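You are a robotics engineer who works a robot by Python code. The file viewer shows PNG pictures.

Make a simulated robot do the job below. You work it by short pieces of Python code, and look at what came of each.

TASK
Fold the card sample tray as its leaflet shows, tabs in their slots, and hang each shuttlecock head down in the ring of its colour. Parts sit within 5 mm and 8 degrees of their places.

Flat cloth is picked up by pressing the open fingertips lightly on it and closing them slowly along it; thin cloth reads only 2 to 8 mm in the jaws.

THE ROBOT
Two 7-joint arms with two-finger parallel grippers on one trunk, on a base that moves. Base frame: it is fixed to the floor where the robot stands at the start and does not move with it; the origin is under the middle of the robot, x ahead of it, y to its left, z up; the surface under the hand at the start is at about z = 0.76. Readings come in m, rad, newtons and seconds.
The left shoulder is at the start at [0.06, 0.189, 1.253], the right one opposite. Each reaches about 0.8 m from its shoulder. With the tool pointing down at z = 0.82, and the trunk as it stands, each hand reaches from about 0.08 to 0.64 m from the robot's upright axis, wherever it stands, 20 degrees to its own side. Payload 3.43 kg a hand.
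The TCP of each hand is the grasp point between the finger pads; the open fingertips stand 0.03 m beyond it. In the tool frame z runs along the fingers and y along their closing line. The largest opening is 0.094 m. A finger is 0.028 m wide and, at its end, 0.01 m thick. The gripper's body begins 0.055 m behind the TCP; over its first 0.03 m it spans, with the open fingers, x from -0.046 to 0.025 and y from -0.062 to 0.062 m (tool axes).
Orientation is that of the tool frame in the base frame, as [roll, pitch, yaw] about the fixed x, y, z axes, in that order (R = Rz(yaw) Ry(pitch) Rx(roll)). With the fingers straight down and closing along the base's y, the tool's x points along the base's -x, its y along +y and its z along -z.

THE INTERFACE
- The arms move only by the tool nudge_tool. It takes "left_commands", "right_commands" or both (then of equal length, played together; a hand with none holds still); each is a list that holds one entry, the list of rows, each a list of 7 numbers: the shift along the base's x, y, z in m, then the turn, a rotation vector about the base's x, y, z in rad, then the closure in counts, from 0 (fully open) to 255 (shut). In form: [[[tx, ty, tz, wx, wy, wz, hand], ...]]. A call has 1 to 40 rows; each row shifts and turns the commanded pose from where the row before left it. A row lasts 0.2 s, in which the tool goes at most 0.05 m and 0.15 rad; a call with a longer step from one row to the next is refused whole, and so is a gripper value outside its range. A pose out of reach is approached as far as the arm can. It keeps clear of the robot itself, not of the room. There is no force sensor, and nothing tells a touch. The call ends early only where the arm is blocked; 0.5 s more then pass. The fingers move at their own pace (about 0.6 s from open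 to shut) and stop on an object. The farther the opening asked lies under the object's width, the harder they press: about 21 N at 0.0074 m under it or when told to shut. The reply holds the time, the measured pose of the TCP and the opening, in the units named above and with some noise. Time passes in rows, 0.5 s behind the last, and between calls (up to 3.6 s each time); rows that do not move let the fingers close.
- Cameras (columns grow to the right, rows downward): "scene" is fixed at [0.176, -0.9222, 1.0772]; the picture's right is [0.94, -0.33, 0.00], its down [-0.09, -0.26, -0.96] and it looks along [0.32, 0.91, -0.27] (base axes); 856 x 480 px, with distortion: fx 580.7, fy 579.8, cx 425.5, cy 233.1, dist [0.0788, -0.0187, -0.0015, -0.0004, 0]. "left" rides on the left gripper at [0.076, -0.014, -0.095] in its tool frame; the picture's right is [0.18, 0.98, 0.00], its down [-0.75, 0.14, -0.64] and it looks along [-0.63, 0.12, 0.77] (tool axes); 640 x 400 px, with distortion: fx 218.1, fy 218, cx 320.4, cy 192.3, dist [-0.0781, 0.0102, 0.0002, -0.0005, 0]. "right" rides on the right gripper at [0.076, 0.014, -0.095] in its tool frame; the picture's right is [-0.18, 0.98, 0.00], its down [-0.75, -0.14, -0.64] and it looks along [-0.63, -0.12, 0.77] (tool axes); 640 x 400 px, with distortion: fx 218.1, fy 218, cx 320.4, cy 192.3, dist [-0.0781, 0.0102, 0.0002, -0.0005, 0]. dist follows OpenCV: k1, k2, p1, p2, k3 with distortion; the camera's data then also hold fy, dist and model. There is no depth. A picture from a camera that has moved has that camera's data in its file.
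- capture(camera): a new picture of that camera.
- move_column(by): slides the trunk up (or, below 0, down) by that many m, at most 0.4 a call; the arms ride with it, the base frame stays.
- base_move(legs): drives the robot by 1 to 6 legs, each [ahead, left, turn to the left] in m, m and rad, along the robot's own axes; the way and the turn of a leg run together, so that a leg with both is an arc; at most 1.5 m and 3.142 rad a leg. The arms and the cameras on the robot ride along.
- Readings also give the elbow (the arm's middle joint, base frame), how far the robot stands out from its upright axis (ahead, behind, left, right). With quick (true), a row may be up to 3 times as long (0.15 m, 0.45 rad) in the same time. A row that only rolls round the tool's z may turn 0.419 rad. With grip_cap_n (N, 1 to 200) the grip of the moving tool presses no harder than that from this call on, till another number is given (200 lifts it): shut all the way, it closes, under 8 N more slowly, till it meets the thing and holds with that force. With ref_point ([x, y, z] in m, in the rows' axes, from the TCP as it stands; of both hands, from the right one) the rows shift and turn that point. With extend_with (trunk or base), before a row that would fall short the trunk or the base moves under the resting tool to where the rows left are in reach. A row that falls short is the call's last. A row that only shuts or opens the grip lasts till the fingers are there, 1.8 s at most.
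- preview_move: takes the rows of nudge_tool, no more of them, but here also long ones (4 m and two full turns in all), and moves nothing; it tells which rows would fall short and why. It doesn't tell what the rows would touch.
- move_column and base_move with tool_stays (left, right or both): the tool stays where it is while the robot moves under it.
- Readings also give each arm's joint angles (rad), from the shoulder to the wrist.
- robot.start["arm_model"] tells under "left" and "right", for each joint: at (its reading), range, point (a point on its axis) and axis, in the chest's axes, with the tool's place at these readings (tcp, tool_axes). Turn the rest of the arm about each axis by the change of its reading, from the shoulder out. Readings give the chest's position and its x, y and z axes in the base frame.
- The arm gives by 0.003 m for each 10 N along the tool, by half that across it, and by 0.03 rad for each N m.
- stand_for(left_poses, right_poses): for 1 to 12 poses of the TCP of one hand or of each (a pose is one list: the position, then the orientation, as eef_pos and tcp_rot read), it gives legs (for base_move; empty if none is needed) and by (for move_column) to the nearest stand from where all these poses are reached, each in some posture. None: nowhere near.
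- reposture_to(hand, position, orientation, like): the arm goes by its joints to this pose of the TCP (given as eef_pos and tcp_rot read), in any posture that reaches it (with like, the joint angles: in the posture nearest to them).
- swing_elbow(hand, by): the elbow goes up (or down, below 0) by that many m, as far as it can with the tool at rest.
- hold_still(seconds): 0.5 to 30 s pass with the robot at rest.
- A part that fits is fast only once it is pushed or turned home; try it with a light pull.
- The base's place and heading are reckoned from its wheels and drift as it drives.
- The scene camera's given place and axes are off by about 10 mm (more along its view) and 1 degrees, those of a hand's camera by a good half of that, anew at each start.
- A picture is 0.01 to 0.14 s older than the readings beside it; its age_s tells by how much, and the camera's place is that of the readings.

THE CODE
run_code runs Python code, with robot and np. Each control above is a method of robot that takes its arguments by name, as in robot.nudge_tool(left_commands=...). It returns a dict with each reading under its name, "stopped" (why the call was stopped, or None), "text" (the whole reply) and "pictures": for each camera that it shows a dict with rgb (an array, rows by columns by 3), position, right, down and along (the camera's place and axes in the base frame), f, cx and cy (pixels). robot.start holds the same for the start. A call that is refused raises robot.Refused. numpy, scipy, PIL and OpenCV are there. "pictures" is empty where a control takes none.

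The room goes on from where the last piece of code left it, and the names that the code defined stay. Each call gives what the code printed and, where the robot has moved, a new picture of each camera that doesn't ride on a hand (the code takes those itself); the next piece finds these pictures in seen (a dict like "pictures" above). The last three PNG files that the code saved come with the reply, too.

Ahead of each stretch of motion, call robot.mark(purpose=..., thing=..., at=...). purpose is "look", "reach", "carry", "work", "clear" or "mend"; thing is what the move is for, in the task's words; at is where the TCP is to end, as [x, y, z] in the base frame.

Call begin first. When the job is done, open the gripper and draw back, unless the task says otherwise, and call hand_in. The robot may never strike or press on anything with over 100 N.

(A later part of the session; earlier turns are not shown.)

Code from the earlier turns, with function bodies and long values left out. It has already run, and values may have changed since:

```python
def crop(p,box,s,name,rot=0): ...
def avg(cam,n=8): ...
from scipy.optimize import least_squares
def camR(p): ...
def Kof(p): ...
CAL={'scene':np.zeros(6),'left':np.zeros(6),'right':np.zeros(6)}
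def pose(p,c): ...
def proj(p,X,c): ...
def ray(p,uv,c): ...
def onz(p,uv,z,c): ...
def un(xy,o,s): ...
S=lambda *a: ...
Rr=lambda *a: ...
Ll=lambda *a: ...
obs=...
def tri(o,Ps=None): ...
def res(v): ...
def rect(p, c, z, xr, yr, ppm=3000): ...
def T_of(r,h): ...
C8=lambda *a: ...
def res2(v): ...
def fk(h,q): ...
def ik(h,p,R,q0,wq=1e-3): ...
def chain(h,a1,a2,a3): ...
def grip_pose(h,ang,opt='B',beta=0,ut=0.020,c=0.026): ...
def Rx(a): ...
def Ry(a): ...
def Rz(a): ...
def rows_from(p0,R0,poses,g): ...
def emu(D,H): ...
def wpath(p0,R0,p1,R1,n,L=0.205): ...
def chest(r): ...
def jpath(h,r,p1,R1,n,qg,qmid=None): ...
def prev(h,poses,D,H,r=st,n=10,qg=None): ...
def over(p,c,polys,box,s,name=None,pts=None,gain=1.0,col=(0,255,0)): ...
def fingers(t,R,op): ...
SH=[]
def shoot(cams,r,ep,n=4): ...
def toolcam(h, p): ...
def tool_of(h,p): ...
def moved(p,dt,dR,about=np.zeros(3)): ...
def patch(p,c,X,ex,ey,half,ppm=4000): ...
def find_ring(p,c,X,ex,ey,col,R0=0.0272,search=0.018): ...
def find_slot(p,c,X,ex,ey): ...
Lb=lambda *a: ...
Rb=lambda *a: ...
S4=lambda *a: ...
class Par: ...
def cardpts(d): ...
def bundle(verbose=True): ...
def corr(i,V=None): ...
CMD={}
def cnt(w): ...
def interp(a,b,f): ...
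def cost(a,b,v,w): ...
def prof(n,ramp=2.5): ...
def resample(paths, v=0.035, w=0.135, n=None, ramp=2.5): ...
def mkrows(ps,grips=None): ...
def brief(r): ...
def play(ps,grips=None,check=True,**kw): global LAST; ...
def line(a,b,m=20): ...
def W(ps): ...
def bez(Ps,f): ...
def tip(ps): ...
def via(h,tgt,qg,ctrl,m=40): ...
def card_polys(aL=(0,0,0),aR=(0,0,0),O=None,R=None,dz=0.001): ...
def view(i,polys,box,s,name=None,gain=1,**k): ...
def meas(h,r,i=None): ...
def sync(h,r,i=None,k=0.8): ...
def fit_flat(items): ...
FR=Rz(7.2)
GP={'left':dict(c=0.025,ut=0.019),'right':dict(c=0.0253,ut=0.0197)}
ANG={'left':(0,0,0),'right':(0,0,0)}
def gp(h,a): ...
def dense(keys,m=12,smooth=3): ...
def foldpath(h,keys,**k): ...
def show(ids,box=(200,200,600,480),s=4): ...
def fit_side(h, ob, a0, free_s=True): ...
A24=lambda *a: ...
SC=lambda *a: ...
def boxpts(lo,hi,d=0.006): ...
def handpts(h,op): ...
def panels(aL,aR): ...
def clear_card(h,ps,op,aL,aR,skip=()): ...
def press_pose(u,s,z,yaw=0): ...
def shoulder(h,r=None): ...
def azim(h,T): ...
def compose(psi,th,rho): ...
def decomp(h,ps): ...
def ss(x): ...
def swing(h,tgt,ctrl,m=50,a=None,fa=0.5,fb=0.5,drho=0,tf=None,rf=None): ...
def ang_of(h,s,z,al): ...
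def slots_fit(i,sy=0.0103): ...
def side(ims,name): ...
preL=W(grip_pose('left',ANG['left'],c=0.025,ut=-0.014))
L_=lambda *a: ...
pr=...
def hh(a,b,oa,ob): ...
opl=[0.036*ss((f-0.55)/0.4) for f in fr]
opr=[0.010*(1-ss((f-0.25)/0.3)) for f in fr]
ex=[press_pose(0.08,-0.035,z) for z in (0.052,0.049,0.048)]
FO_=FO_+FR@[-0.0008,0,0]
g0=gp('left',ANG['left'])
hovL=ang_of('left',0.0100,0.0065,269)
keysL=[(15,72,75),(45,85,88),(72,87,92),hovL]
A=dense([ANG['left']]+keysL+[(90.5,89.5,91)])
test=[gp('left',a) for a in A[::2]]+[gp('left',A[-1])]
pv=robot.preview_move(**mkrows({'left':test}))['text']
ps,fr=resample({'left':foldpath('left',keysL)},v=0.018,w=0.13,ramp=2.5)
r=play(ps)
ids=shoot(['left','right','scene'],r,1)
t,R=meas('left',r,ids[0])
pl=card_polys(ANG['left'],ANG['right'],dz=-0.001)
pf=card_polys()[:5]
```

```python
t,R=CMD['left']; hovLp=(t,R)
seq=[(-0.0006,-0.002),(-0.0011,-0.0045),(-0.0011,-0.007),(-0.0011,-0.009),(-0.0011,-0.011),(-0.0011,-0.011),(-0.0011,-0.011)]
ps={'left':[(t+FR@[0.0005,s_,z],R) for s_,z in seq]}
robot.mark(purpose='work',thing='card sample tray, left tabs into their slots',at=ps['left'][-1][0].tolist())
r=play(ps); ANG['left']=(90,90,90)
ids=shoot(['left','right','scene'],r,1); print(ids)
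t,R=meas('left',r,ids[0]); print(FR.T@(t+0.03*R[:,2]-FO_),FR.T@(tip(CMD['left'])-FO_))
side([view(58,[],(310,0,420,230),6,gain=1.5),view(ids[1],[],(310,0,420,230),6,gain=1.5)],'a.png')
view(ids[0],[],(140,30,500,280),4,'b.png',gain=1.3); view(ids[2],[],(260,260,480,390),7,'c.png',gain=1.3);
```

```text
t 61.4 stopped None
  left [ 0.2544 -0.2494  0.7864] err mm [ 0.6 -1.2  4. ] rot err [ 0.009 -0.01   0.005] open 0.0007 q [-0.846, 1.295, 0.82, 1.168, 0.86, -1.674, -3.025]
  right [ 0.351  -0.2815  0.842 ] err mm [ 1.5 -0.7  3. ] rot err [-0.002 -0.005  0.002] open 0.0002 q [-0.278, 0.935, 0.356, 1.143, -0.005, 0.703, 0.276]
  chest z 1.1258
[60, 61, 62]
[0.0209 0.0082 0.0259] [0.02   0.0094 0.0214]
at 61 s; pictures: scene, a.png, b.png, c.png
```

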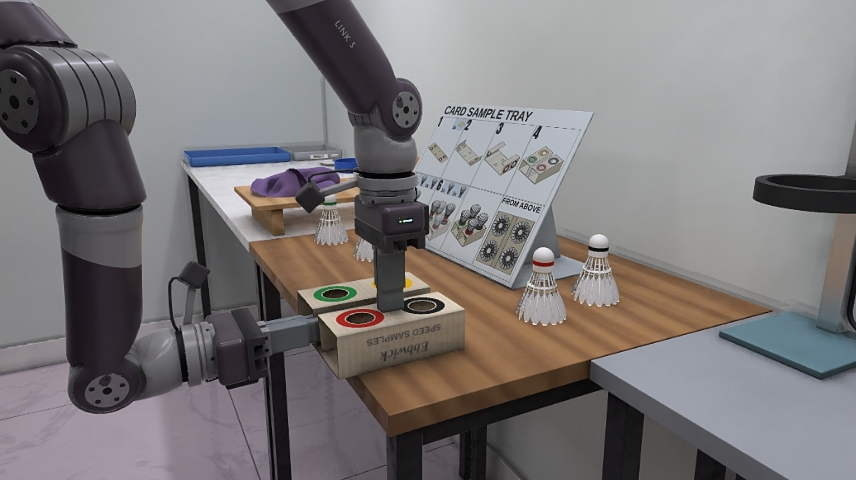

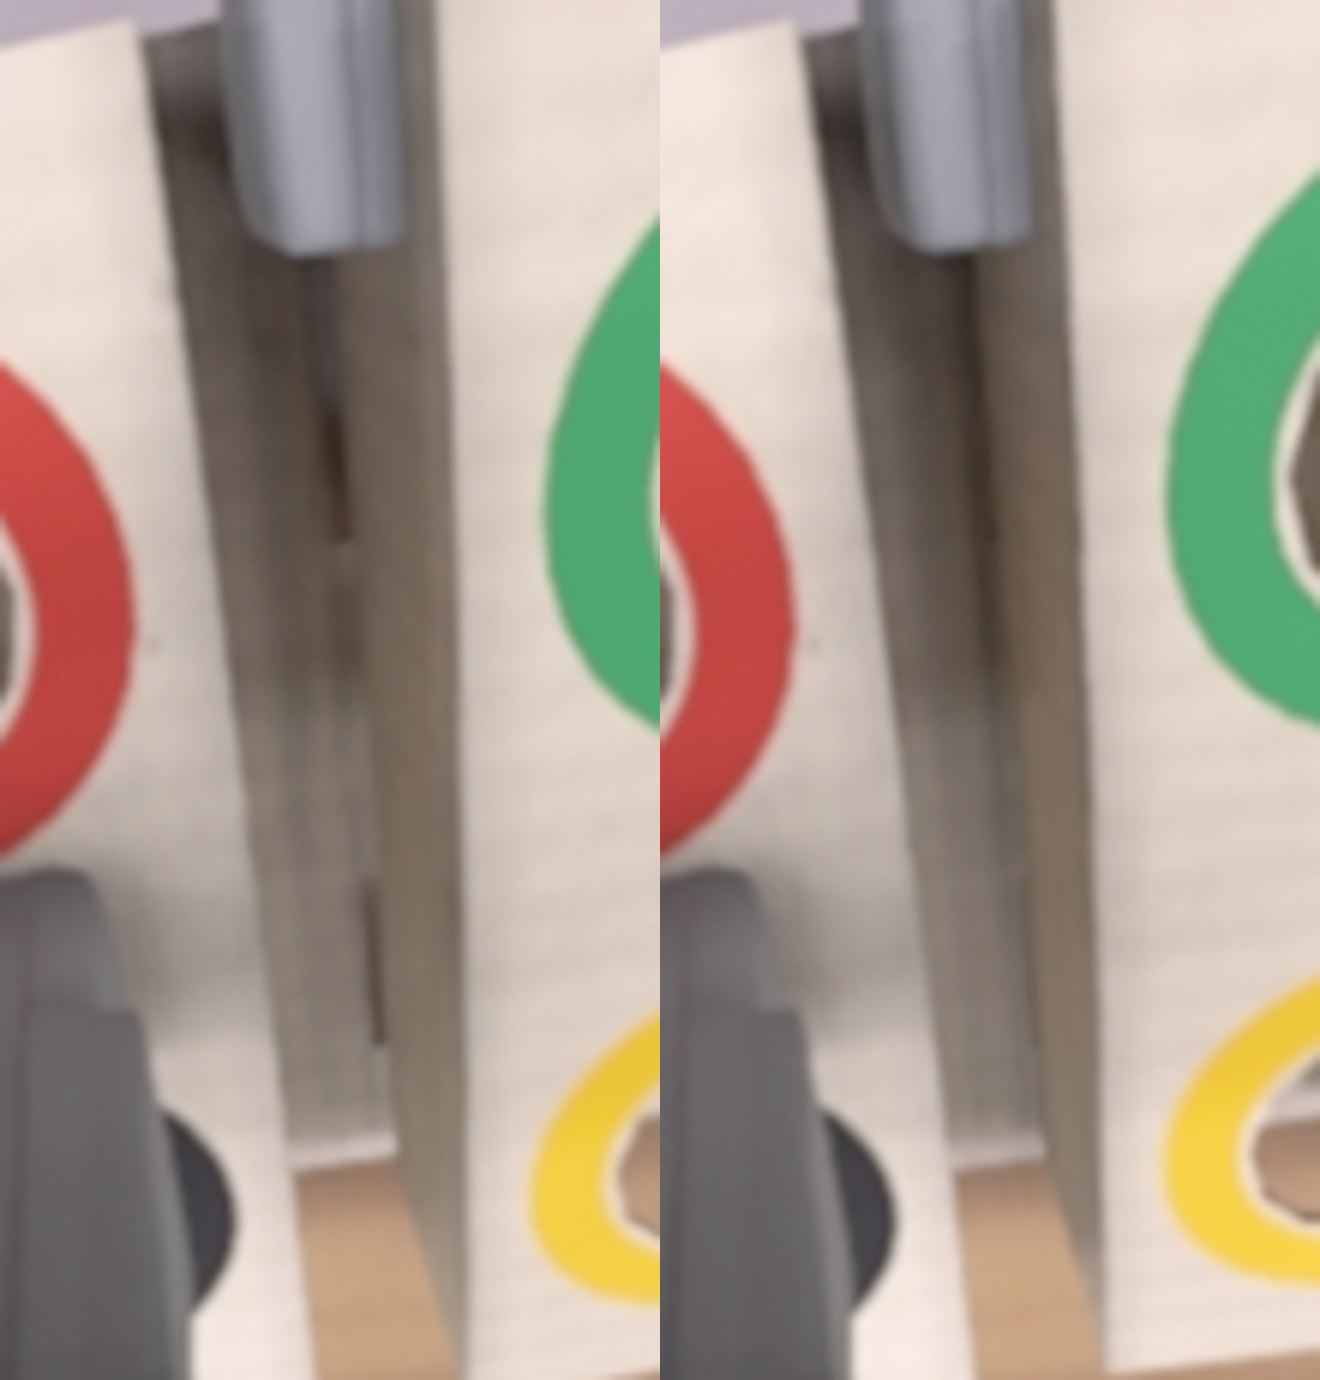

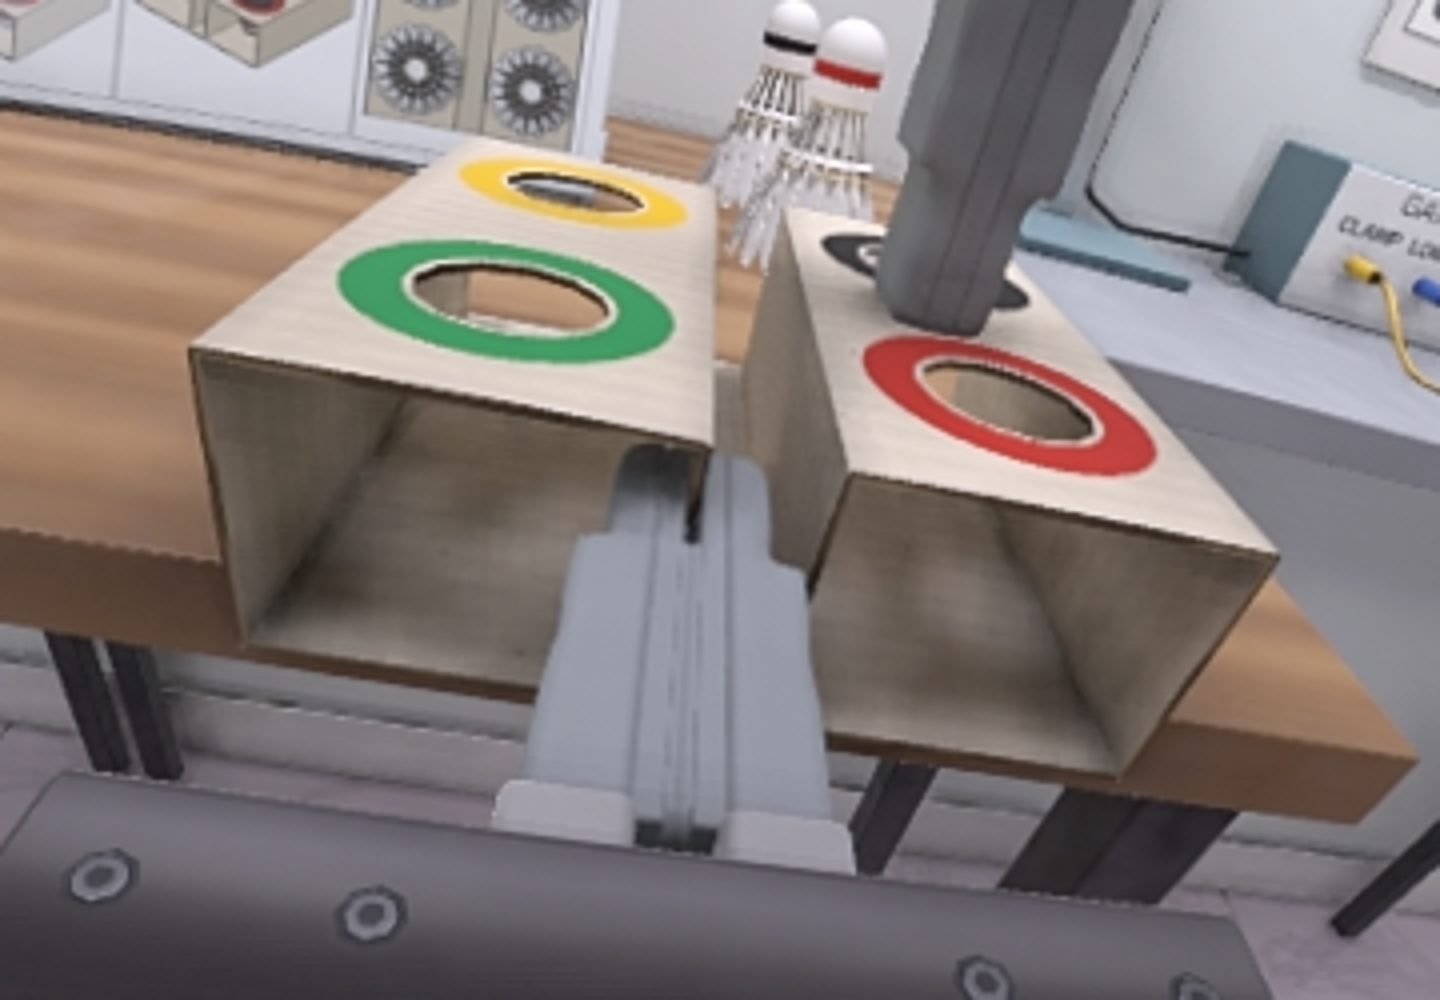

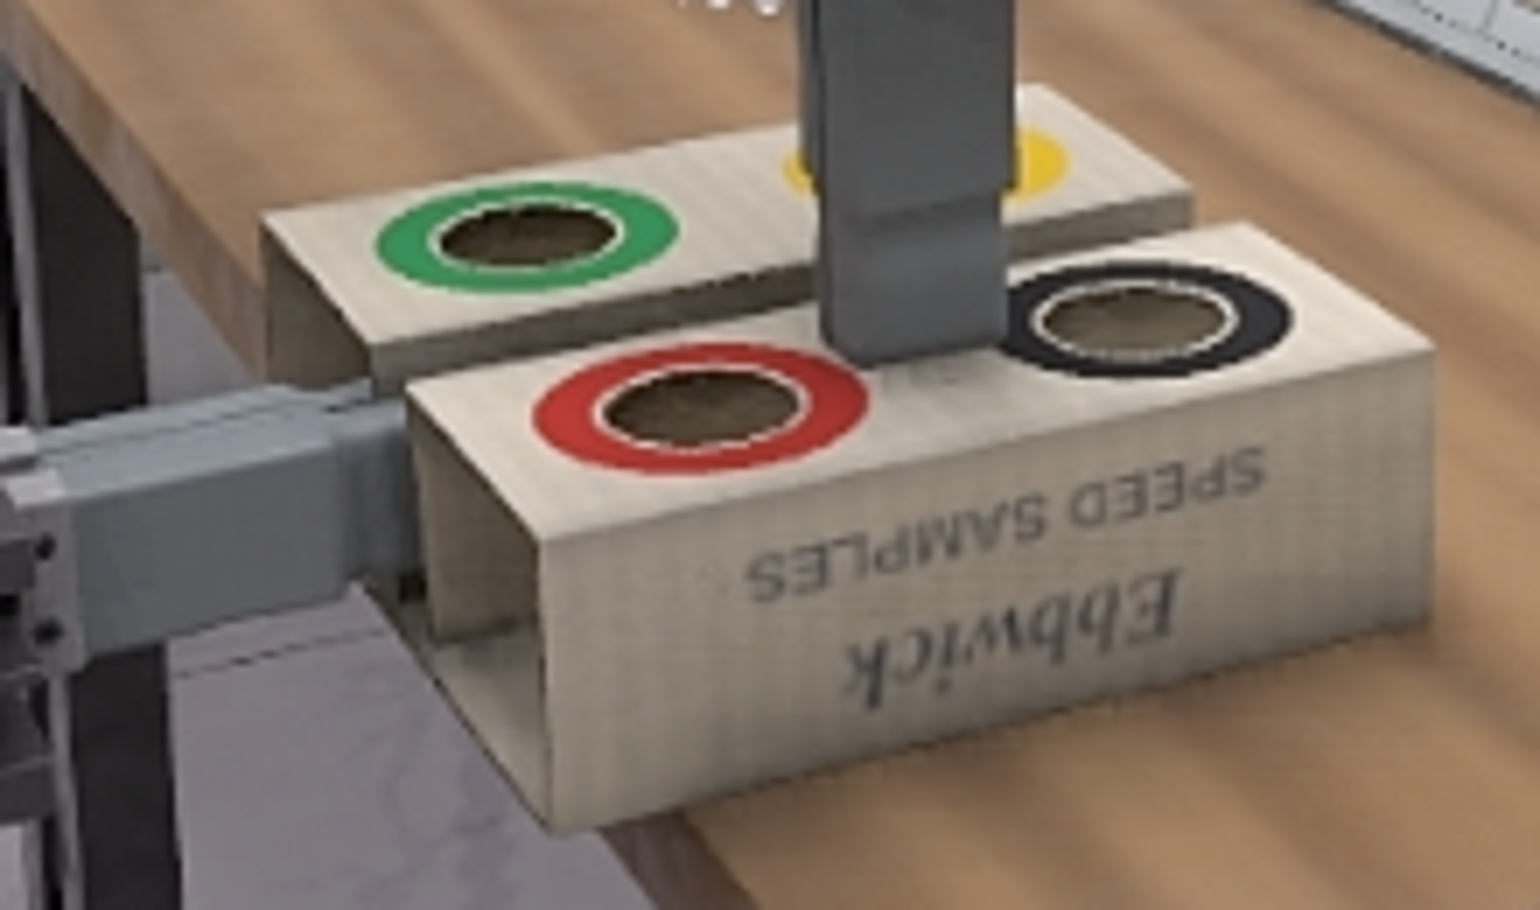

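```python
RING={'g':(0.04,0.0437,0.051),'y':(0.12,0.0437,0.051),'r':(0.04,-0.0437,0.051),'k':(0.12,-0.0437,0.051)}
def ring_obs(i,ks,search=0.012):
    o={}
    for k in ks:
        uv,X,rad,ok,e=find_ring(corr(i),CAL[SH[i]['cam']],FO_+FR@RING[k],FR[:,0],FR[:,1],k,search=search); o[k]=uv; print(i,k,(FR.T@(X-FO_)-RING[k]).round(4),round(rad,4),round(ok,2),round(e,2))
    return o
ob={i:ring_obs(i,ks) for i,ks in ((60,'gyr'),(61,'gr'),(62,'gr'))}
def tri2(o):
    A=np.zeros((3,3));b=np.zeros(3)
    for i,uv in o.items():
        t,d=ray(corr(i),[uv],CAL[SH[i]['cam']]); M=np.eye(3)-np.outer(d[0],d[0]);A+=M;b+=M@t
    return np.linalg.solve(A,b)
for k in 'gr': print(k,FR.T@(tri2({i:ob[i][k] for i in ob})-FO_))
O2=FO_+FR@[0.0018,-0.0014,0]; R2=Rz(7.45)
view(62,card_polys((90,90,90),(90,90,90),O2,R2,dz=-0.001),(280,260,440,380),10,'a.png',gain=1.5)
view(60,card_polys((90,90,90),(90,90,90),O2,R2,dz=-0.001),(160,40,480,240),5,'b.png',gain=1.3);
```

```text
60 g [ 0.0023 -0.0009  0.    ] 0.0273 1.0 0.16
60 y [ 0.0034 -0.0002  0.    ] 0.0273 0.78 0.18
60 r [ 0.0034 -0.002   0.    ] 0.0276 0.92 0.26
61 g [-0.0003 -0.0008  0.    ] 0.0273 1.0 0.03
61 r [ 0.0002 -0.0019  0.    ] 0.0273 0.9 0.05
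62 g [-0.0002 -0.0036  0.    ] 0.0273 1.0 0.2
62 r [ 0.0001 -0.004   0.    ] 0.0269 0.88 0.26
g [0.0402 0.0425 0.0509]
r [ 0.0408 -0.0454  0.0508]
at 61 s; pictures: a.png, b.png
```

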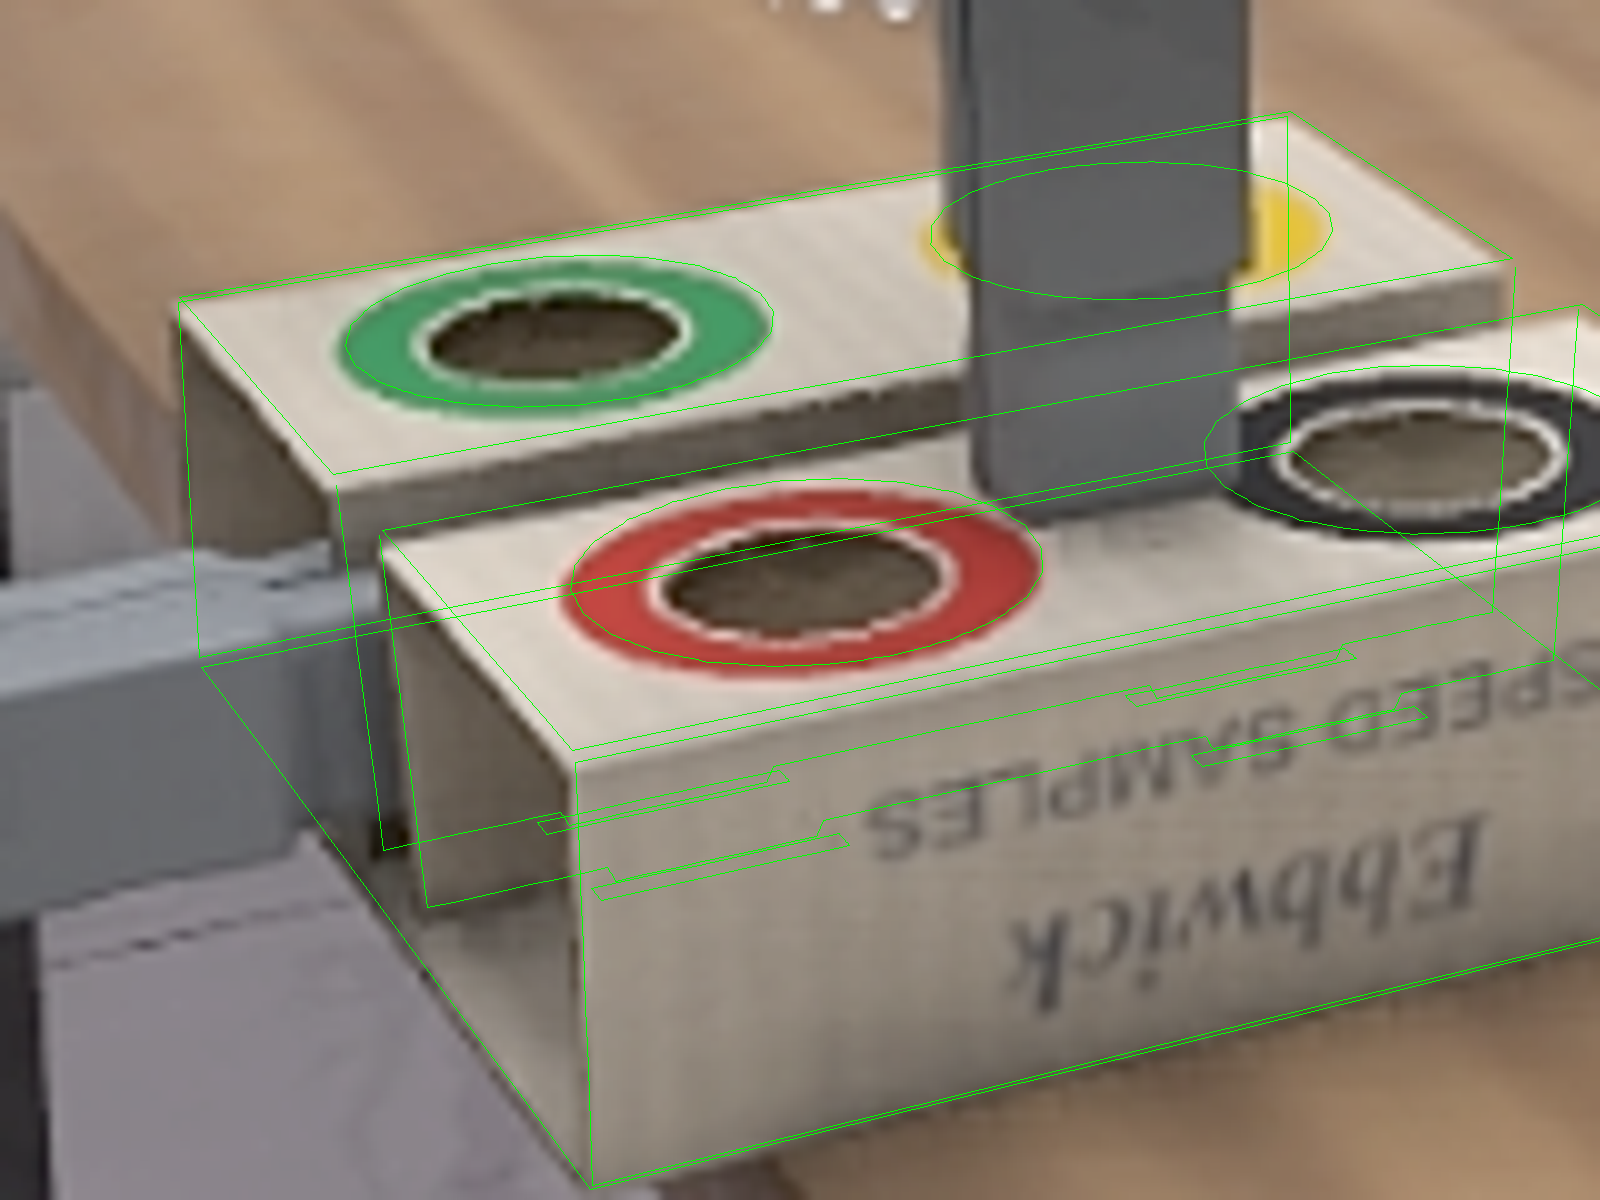

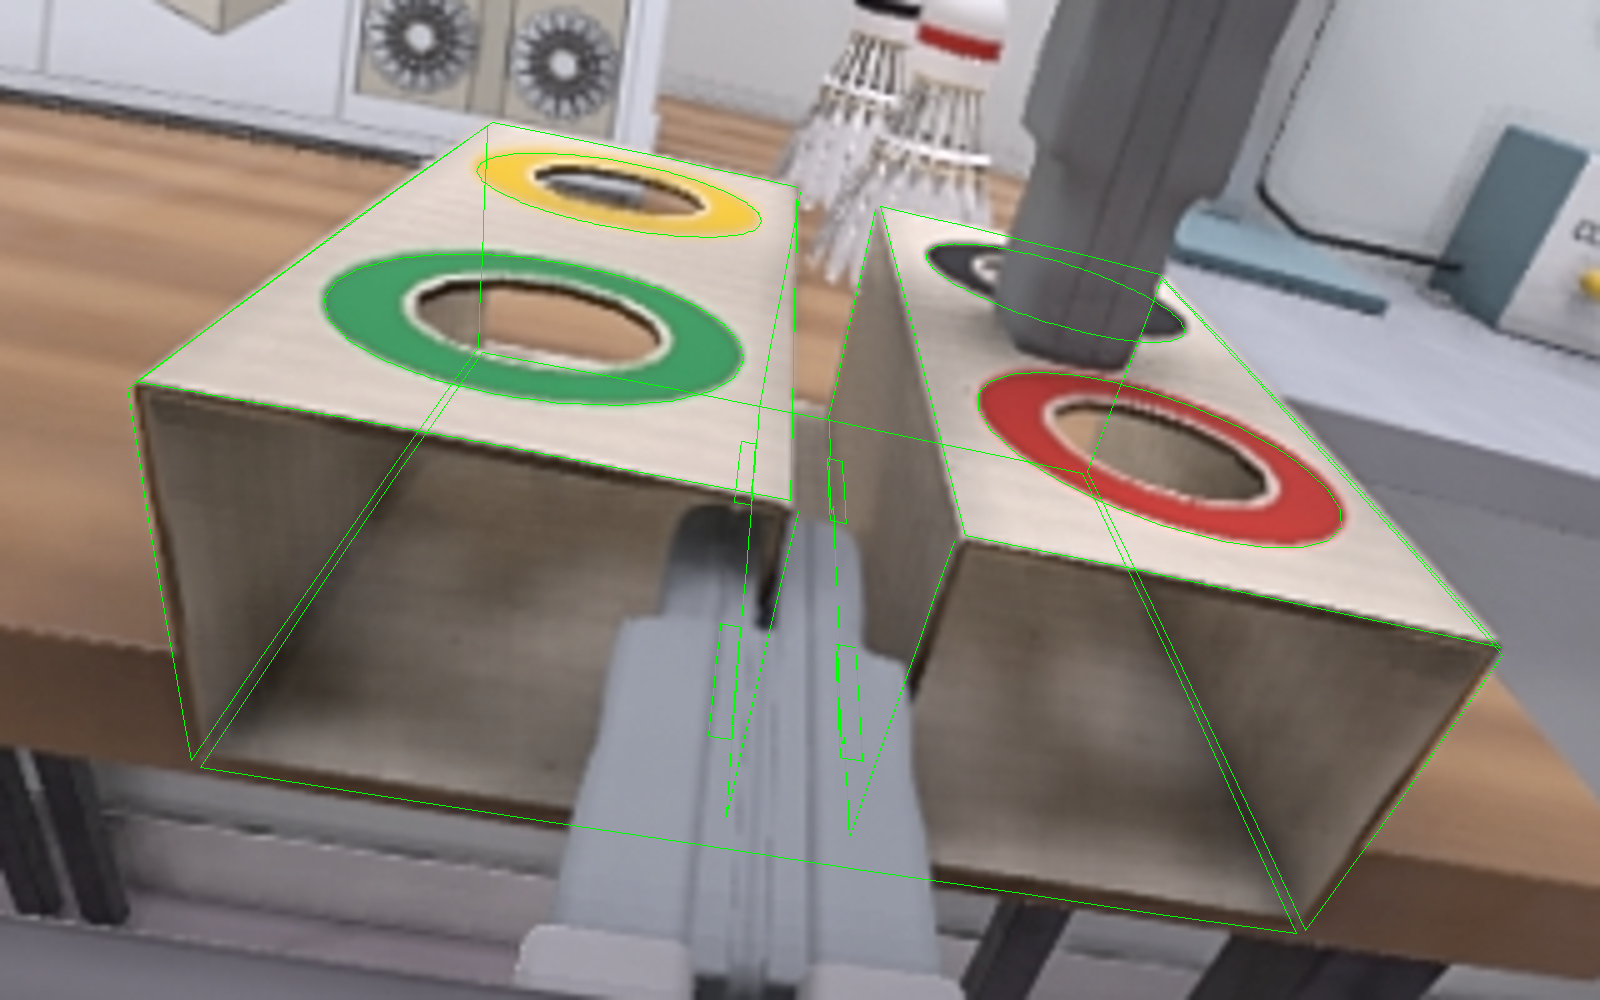

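```python
FO_=FO_+FR@[0.0008,-0.0014,0]; FR=Rz(7.45)
tl,Rl=CMD['left']; tr,Rr_=CMD['right']
pl=[(tl+FR@[0.0003,-0.0006,z],Rl) for z in (0.002,0.004,0.0048,0.0065,0.0085)]
pr=[(tr+[0,0,z],Rr_) for z in (0.002,0.007,0.014,0.020,0.023)]
robot.mark(purpose='work',thing='card sample tray, light pull on the left tabs',at=pl[-1][0].tolist())
r=play({'left':pl,'right':pr})
ids=shoot(['left','right','scene'],r,1); print(ids)
t,R=meas('left',r,ids[0]); print(FR.T@(t+0.03*R[:,2]-FO_))
side([view(60,[],(160,40,480,240),2.5,gain=1.3),view(ids[0],[],(160,40,480,240),2.5,gain=1.3)],'a.png')
side([view(62,[],(280,260,480,390),4,gain=1.3),view(ids[2],[],(280,260,480,390),4,gain=1.3)],'b.png')
```

```text
t 62.7 stopped None
  left [ 0.2551 -0.2492  0.7904] err mm [ 0.9 -0.5 -0.5] rot err [ 0.006 -0.    -0.002] open 0.0007 q [-0.845, 1.264, 0.831, 1.196, 0.855, -1.67, -3.018]
  right [ 0.349  -0.2816  0.8618] err mm [-0.5 -0.8 -0.2] rot err [0.    0.001 0.001] open 0.0002 q [-0.281, 0.881, 0.353, 1.176, -0.002, 0.73, 0.278]
  chest z 1.1242
[63, 64, 65]
[0.0206 0.0093 0.0292]
at 63 s; pictures: scene, a.png, b.png
```

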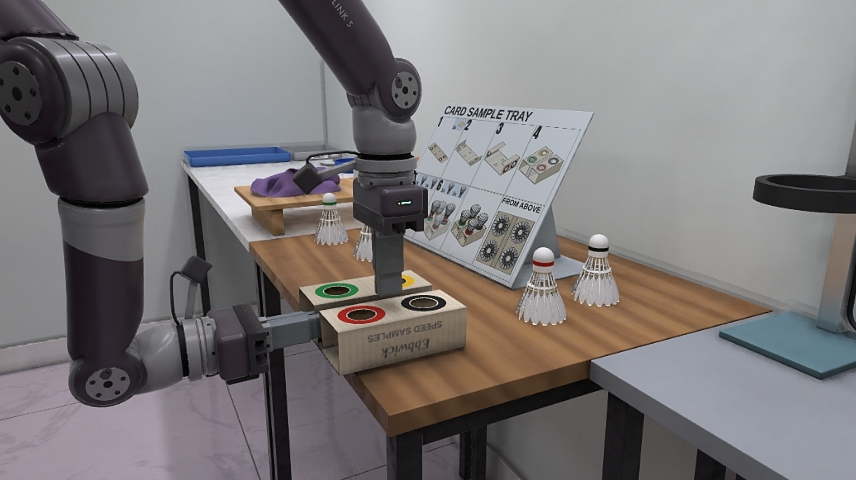

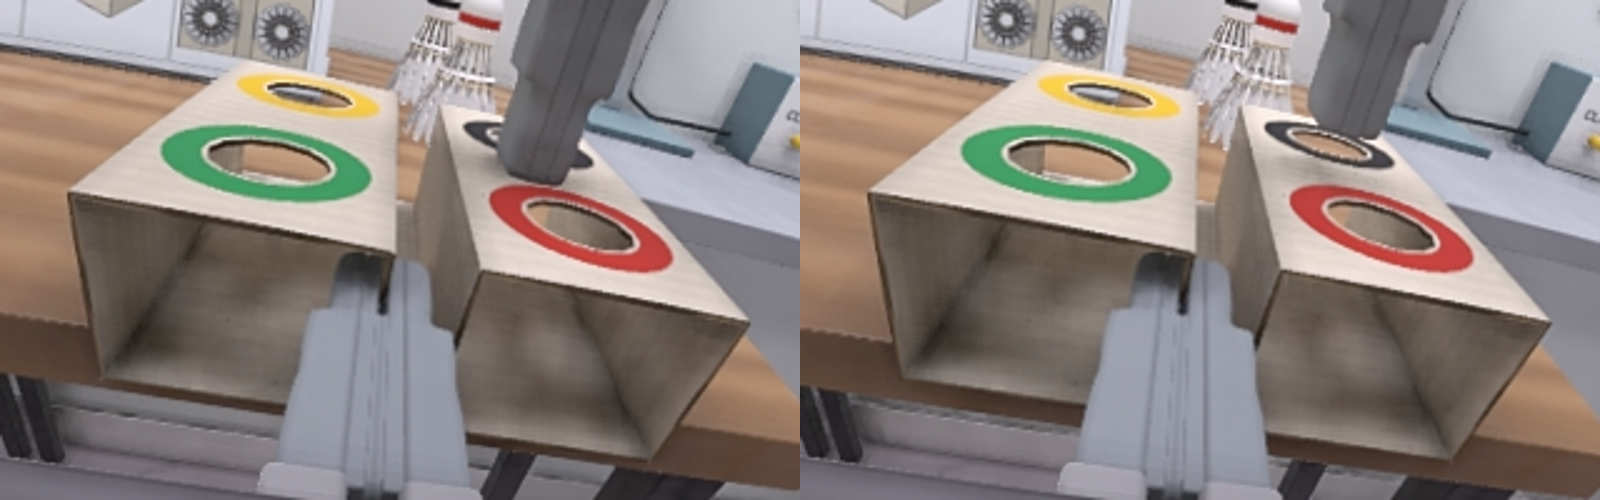

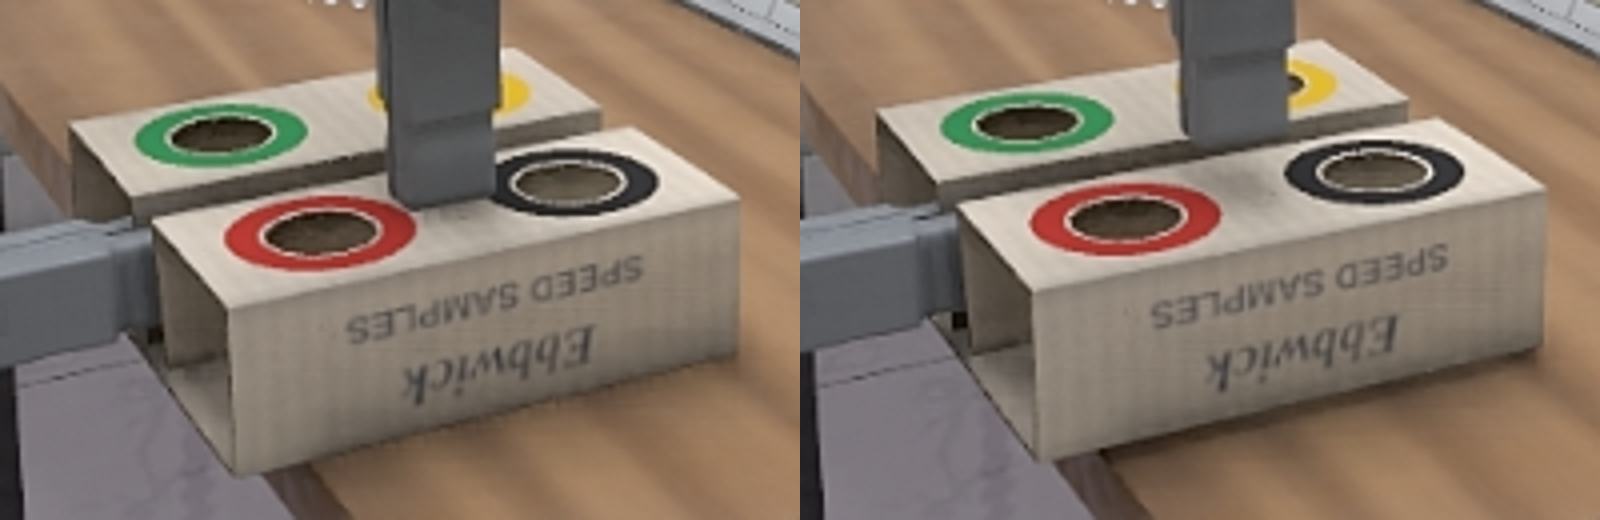

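```python
tl,Rl=CMD['left']
def carry(du,ds=0):
    return [(tl+FR@[du*ss(f),ds*ss(f),-0.0036*ss((f-0.7)/0.3)],Rl) for f in np.linspace(0,1,30)]
for du in (0.045,0.036):
    ps,fr=resample({'left':carry(du)},v=0.014,ramp=2)
    pv=robot.preview_move(**mkrows(ps))['text']; print(du,len(fr),pv)
    if 'every row' in pv: break
end=ps['left'][-1]
if 'every row' in pv:
    robot.mark(purpose='carry',thing='card sample tray',at=end[0].tolist())
    r=play(ps)
    robot.mark(purpose='clear',thing='card sample tray',at=(end[0]+FR@[-0.036,0,0.002]).tolist())
    FO_=FO_+FR@[du+0.001,0,0]
    r=play({'left':[end]},{'left':[cnt(0.009)]})
    ps,fr=resample({'left':line(end,(end[0]+FR@[-0.036,0,0.002],end[1]))},v=0.016,ramp=1.5)
    r=play(ps)
    ids=shoot(['left','right','scene'],r,1); print(ids)
    pl=card_polys((90,90,90),(90,90,90),dz=-0.001)
    view(ids[0],pl,(160,0,480,240),4,'a.png'); view(ids[1],pl,(160,0,520,240),4,'b.png'); view(ids[2],pl,(280,240,520,390),6,'c.png')
```

```text
0.045 5 every row is in reach
t 64.1 stopped None
  left [ 0.2974 -0.2441  0.7882] err mm [-1.4 -1.2  0.9] rot err [ 0.009 -0.008  0.002] open 0.0007 q [-0.735, 1.503, 0.326, 1.459, 0.747, -1.689, -3.032]
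  right [ 0.3496 -0.282   0.8627] err mm [ 0.1 -1.2  0.7] rot err [ 0.001 -0.001  0.001] open 0.0002 q [-0.281, 0.922, 0.258, 1.241, -0.002, 0.721, 0.278]
  chest z 1.1235
t 65.5 stopped None
  left [ 0.297  -0.2425  0.7857] err mm [-1.8  0.4 -1.6] rot err [ 0.001 -0.004  0.004] open 0.0082 q [-0.735, 1.58, 0.157, 1.585, 0.749, -1.709, -3.004]
  right [ 0.3496 -0.2815  0.8622] err mm [ 0.1 -0.7  0.2] rot err [0.    0.001 0.001] open 0.0002 q [-0.281, 0.941, 0.19, 1.295, -0.002, 0.716, 0.278]
  chest z 1.1194
t 66.7 stopped None
  left [ 0.2626 -0.2465  0.7881] err mm [-0.5  1.  -1.2] rot err [ 0.001 -0.004  0.001] open 0.0082 q [-0.82, 1.55, 0.206, 1.651, 0.845, -1.758, -2.925]
  right [ 0.3495 -0.2816  0.8622] err mm [ 0.  -0.8  0.2] rot err [0.    0.001 0.001] open 0.0002 q [-0.281, 0.941, 0.188, 1.293, -0.002, 0.716, 0.278]
  chest z 1.1194
[66, 67, 68]
at 67 s; pictures: scene, a.png, b.png, c.png
```

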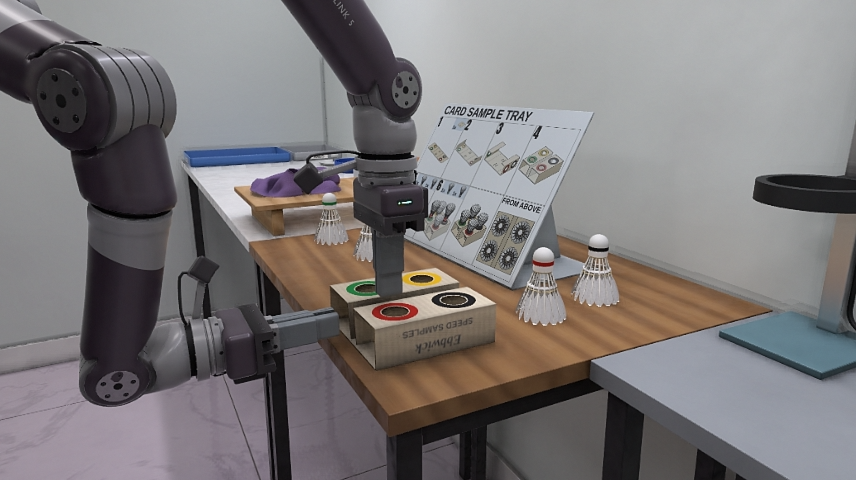

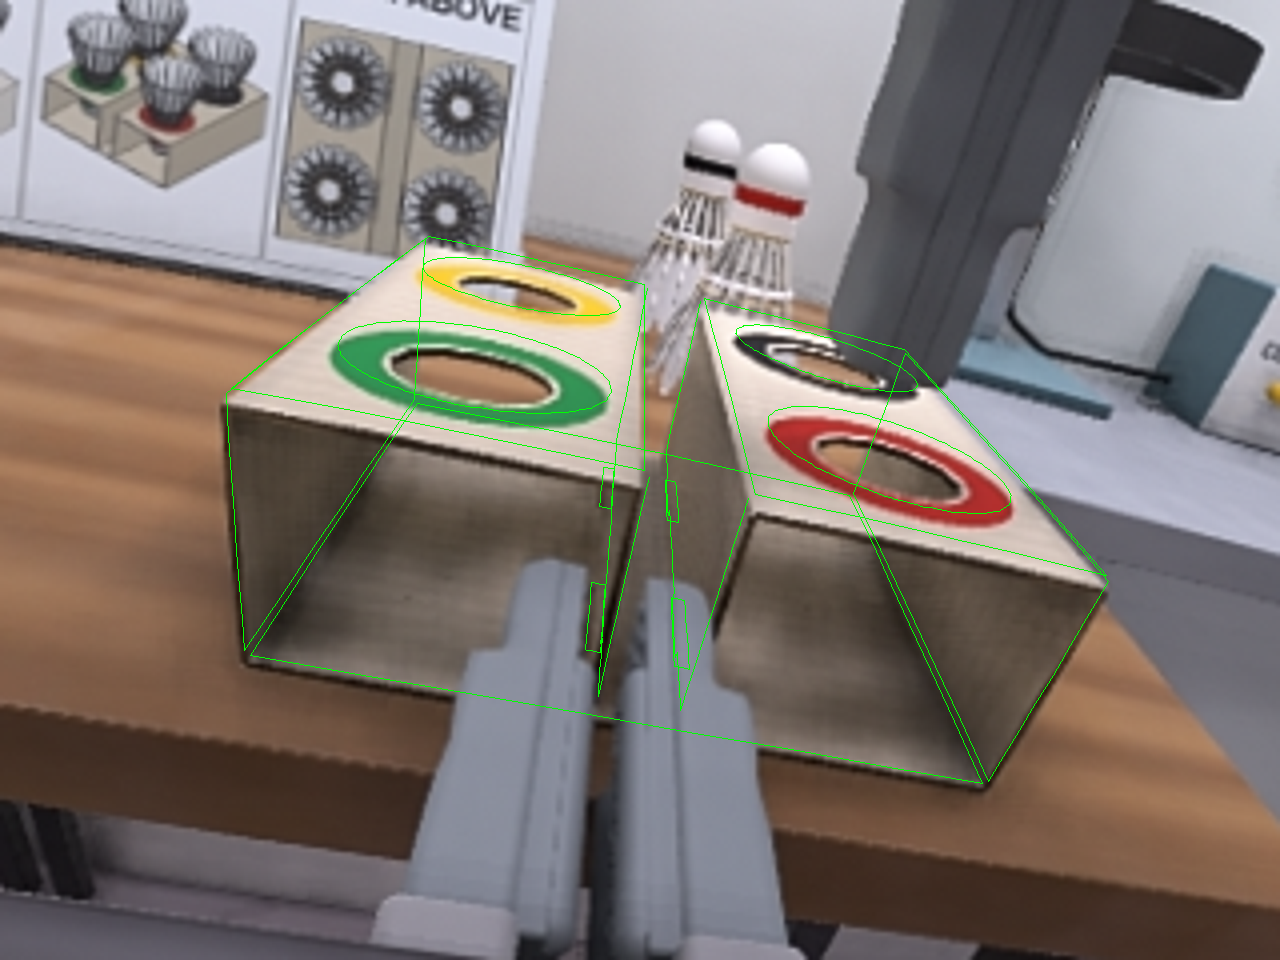

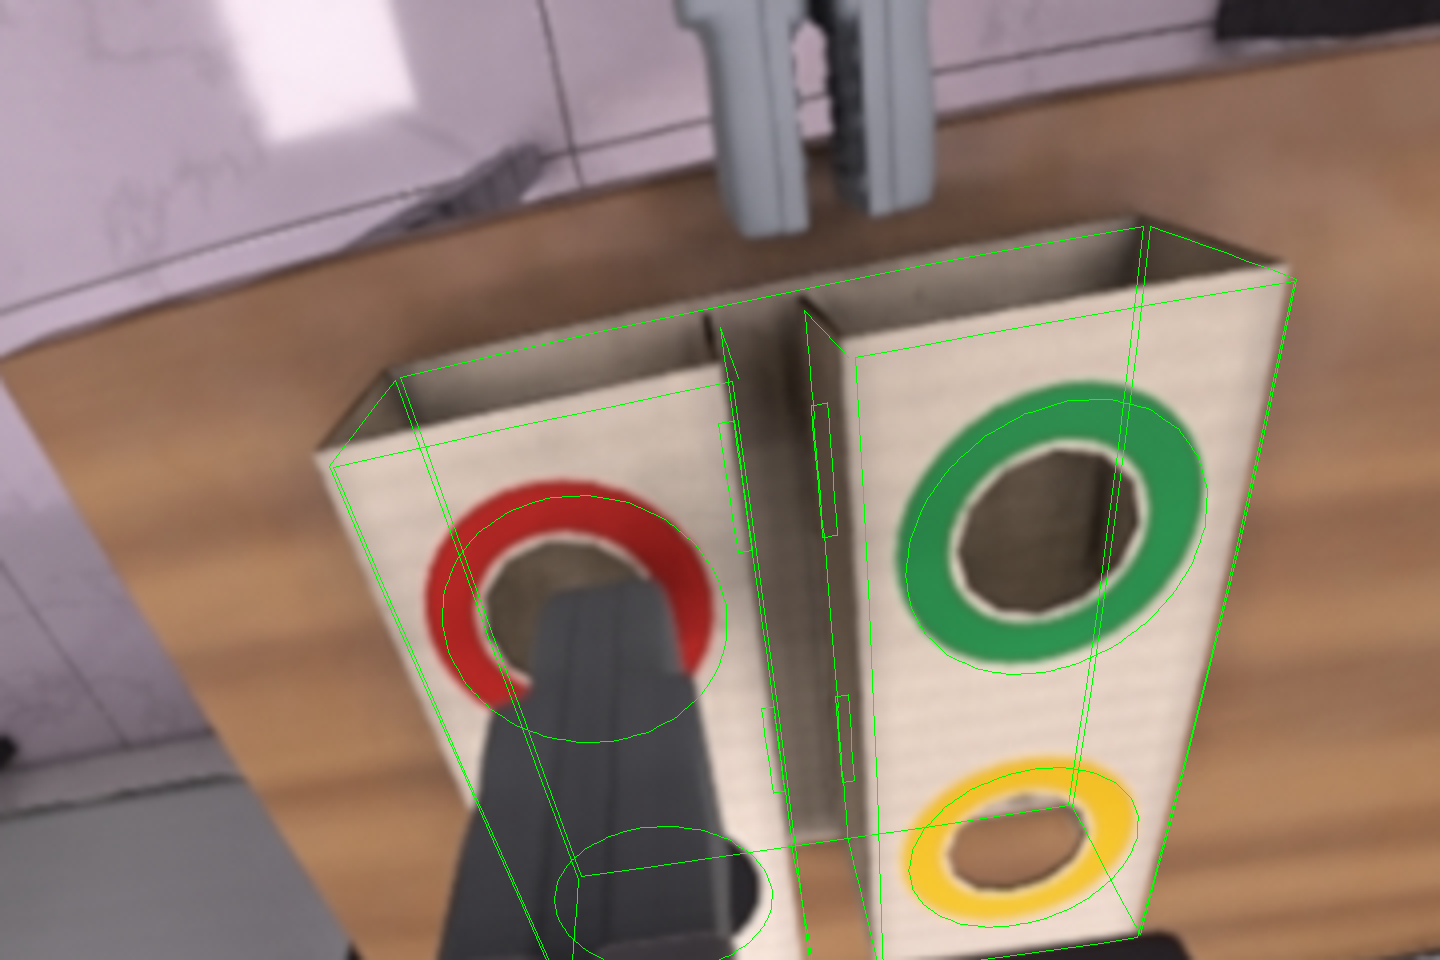

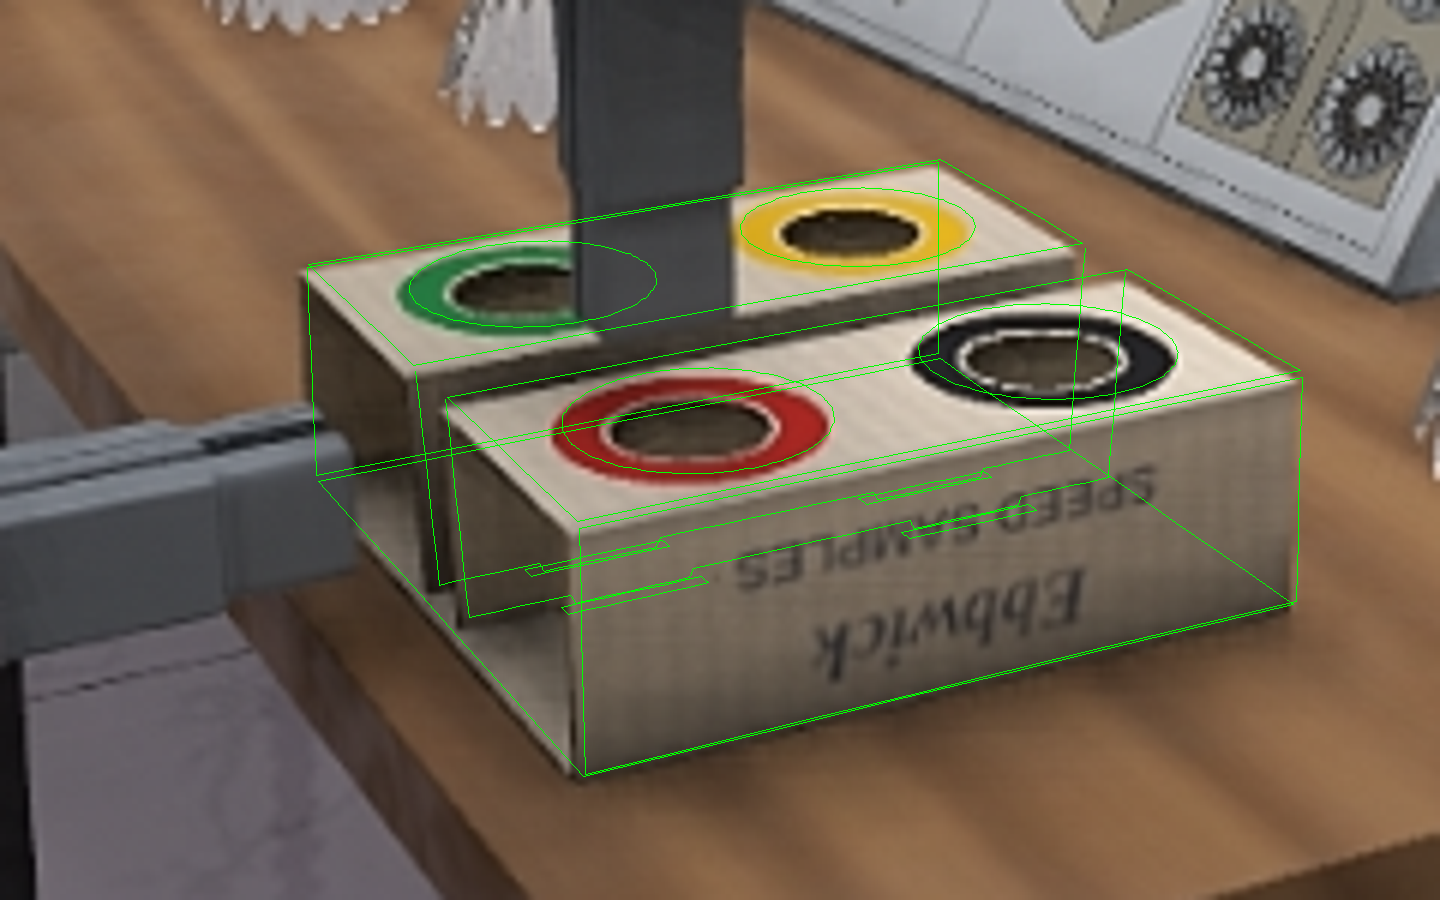

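```python
def fit_tray(items):
    global FO_,FR
    ob={i:ring_obs(i,ks) for i,ks in items.items()}
    def f(x): return np.concatenate([proj(corr(i),np.r_[x[:2],x[3]]+Rz(x[2])@RING[k],CAL[SH[i]['cam']])[0]-uv for i in ob for k,uv in ob[i].items()])
    s=least_squares(f,[FO_[0],FO_[1],7.4,0.761],x_scale=[.001,.001,1,.001]); print(s.x,s.fun.round(1)); return s.x
x=fit_tray({66:'gyrk',67:'gy',68:'yrk'}); FO_=np.r_[x[:2],0.761]; FR=Rz(x[2])
HP={}
for k,o in dict(r=obs['hr'],y=obs['hy'],g=obs['hg'],k=obs['hk']).items():
    HP[k]=tri2({{'scene':0,'left':1,'right':2}[c]:uv for c,uv in o.items()}); print(k,HP[k],FR.T@(HP[k]-FO_))
# shuttle model: distance from cork tip, radius
SP=dict(R=0.0132,cork=0.030,L=0.096,rim=0.0325)
def sh_polys(tipX,a,cam=None):
    a=np.array(a,float)/np.linalg.norm(a); e1=np.cross(a,[0.3,0.5,0.8]); e1/=np.linalg.norm(e1); e2=np.cross(a,e1); T=np.linspace(0,2*np.pi,25)
    circ=lambda d,r,u=e1,v=e2:[tipX+d*a+r*(np.cos(t)*u+np.sin(t)*v) for t in T]
    out=[circ(SP['cork'],SP['R']),circ(SP['L'],SP['rim']),[tipX,tipX+SP['L']*a]]
    if cam is not None:
        w=tipX+SP['R']*a-cam; w/=np.linalg.norm(w); u=np.cross(w,a); u/=np.linalg.norm(u); out.append(circ(SP['R'],SP['R'],u,np.cross(w,u)))
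        for sg in (1,-1): out.append([tipX+SP['R']*a+sg*SP['R']*u,tipX+SP['cork']*a+sg*SP['R']*u,tipX+SP['L']*a+sg*SP['rim']*u])
    return out
def campos(i): return pose(corr(i),CAL[SH[i]['cam']])[0]
def allsh(i): return sum([sh_polys(np.r_[HP[k][:2],0.76+SP['L']],[0,0,-1],campos(i)) for k in HP],[])
side([view(0,allsh(0),(505,225,630,335),8),view(0,allsh(0),(305,180,400,270),8)],'a.png')
side([view(1,allsh(1),(70,60,190,190),6),view(1,allsh(1),(300,0,480,80),5)],'b.png')
print('base front',onz(corr(2),[(350,6),(335,8),(440,1)],0.1,CAL['right']),onz(corr(7),[(355,3),(338,6)],0.1,CAL['right']))
print('leaflet',[(FR.T@(onz(corr(0),[uv],0.76,CAL['scene'])[0]-FO_)).round(3) for uv in [(512,287),(387,229)]])
print('leaflet top R',FR.T@(tri2({0:(593,112),34:A24(634,329)})-FO_))
```

```text
66 g [-0.0082 -0.      0.    ] 0.0262 1.0 0.24
66 y [-0.0122 -0.      0.    ] 0.0264 0.8 0.35
66 r [-0.0079  0.0019  0.    ] 0.0264 1.0 0.19
66 k [-0.0117  0.0025  0.    ] 0.0261 0.8 0.24
67 g [-0.003  -0.0015  0.    ] 0.0271 1.0 0.05
67 y [-0.0033 -0.0016  0.    ] 0.027 1.0 0.06
68 y [-0.0039 -0.0032  0.    ] 0.0274 0.8 0.21
68 r [-0.0034 -0.0037  0.    ] 0.0271 0.98 0.19
68 k [-0.0036 -0.0039  0.    ] 0.0269 1.0 0.28
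[ 0.3098 -0.2518  7.4776  0.7591] [ 1.1  0.2  0.9 -0.1 -0.3 -0.   0.1 -0.1  0.9  0.1  0.9 -0.6  0.4  0.4  0.1  0.2 -0.2  0.2]
r [ 0.5737 -0.2578  0.8448] [ 0.2609 -0.0403  0.0838]
y [0.4254 0.0921 0.8473] [0.1594 0.326  0.0863]
g [0.3762 0.2241 0.8453] [0.1277 0.4632 0.0843]
k [ 0.683  -0.2271  0.8442] [ 0.3732 -0.0241  0.0832]
base front [[ 0.2259 -0.1294  0.1   ]
 [ 0.2215 -0.1855  0.1   ]
 [ 0.2664  0.2073  0.1   ]] [[ 0.047  -0.4011  0.1   ]
 [ 0.0516 -0.4567  0.1   ]]
leaflet [array([ 0.292,  0.069, -0.001]), array([ 0.263,  0.489, -0.001])]
leaflet top R [0.4313 0.069  0.2629]
at 67 s; pictures: a.png, b.png
```

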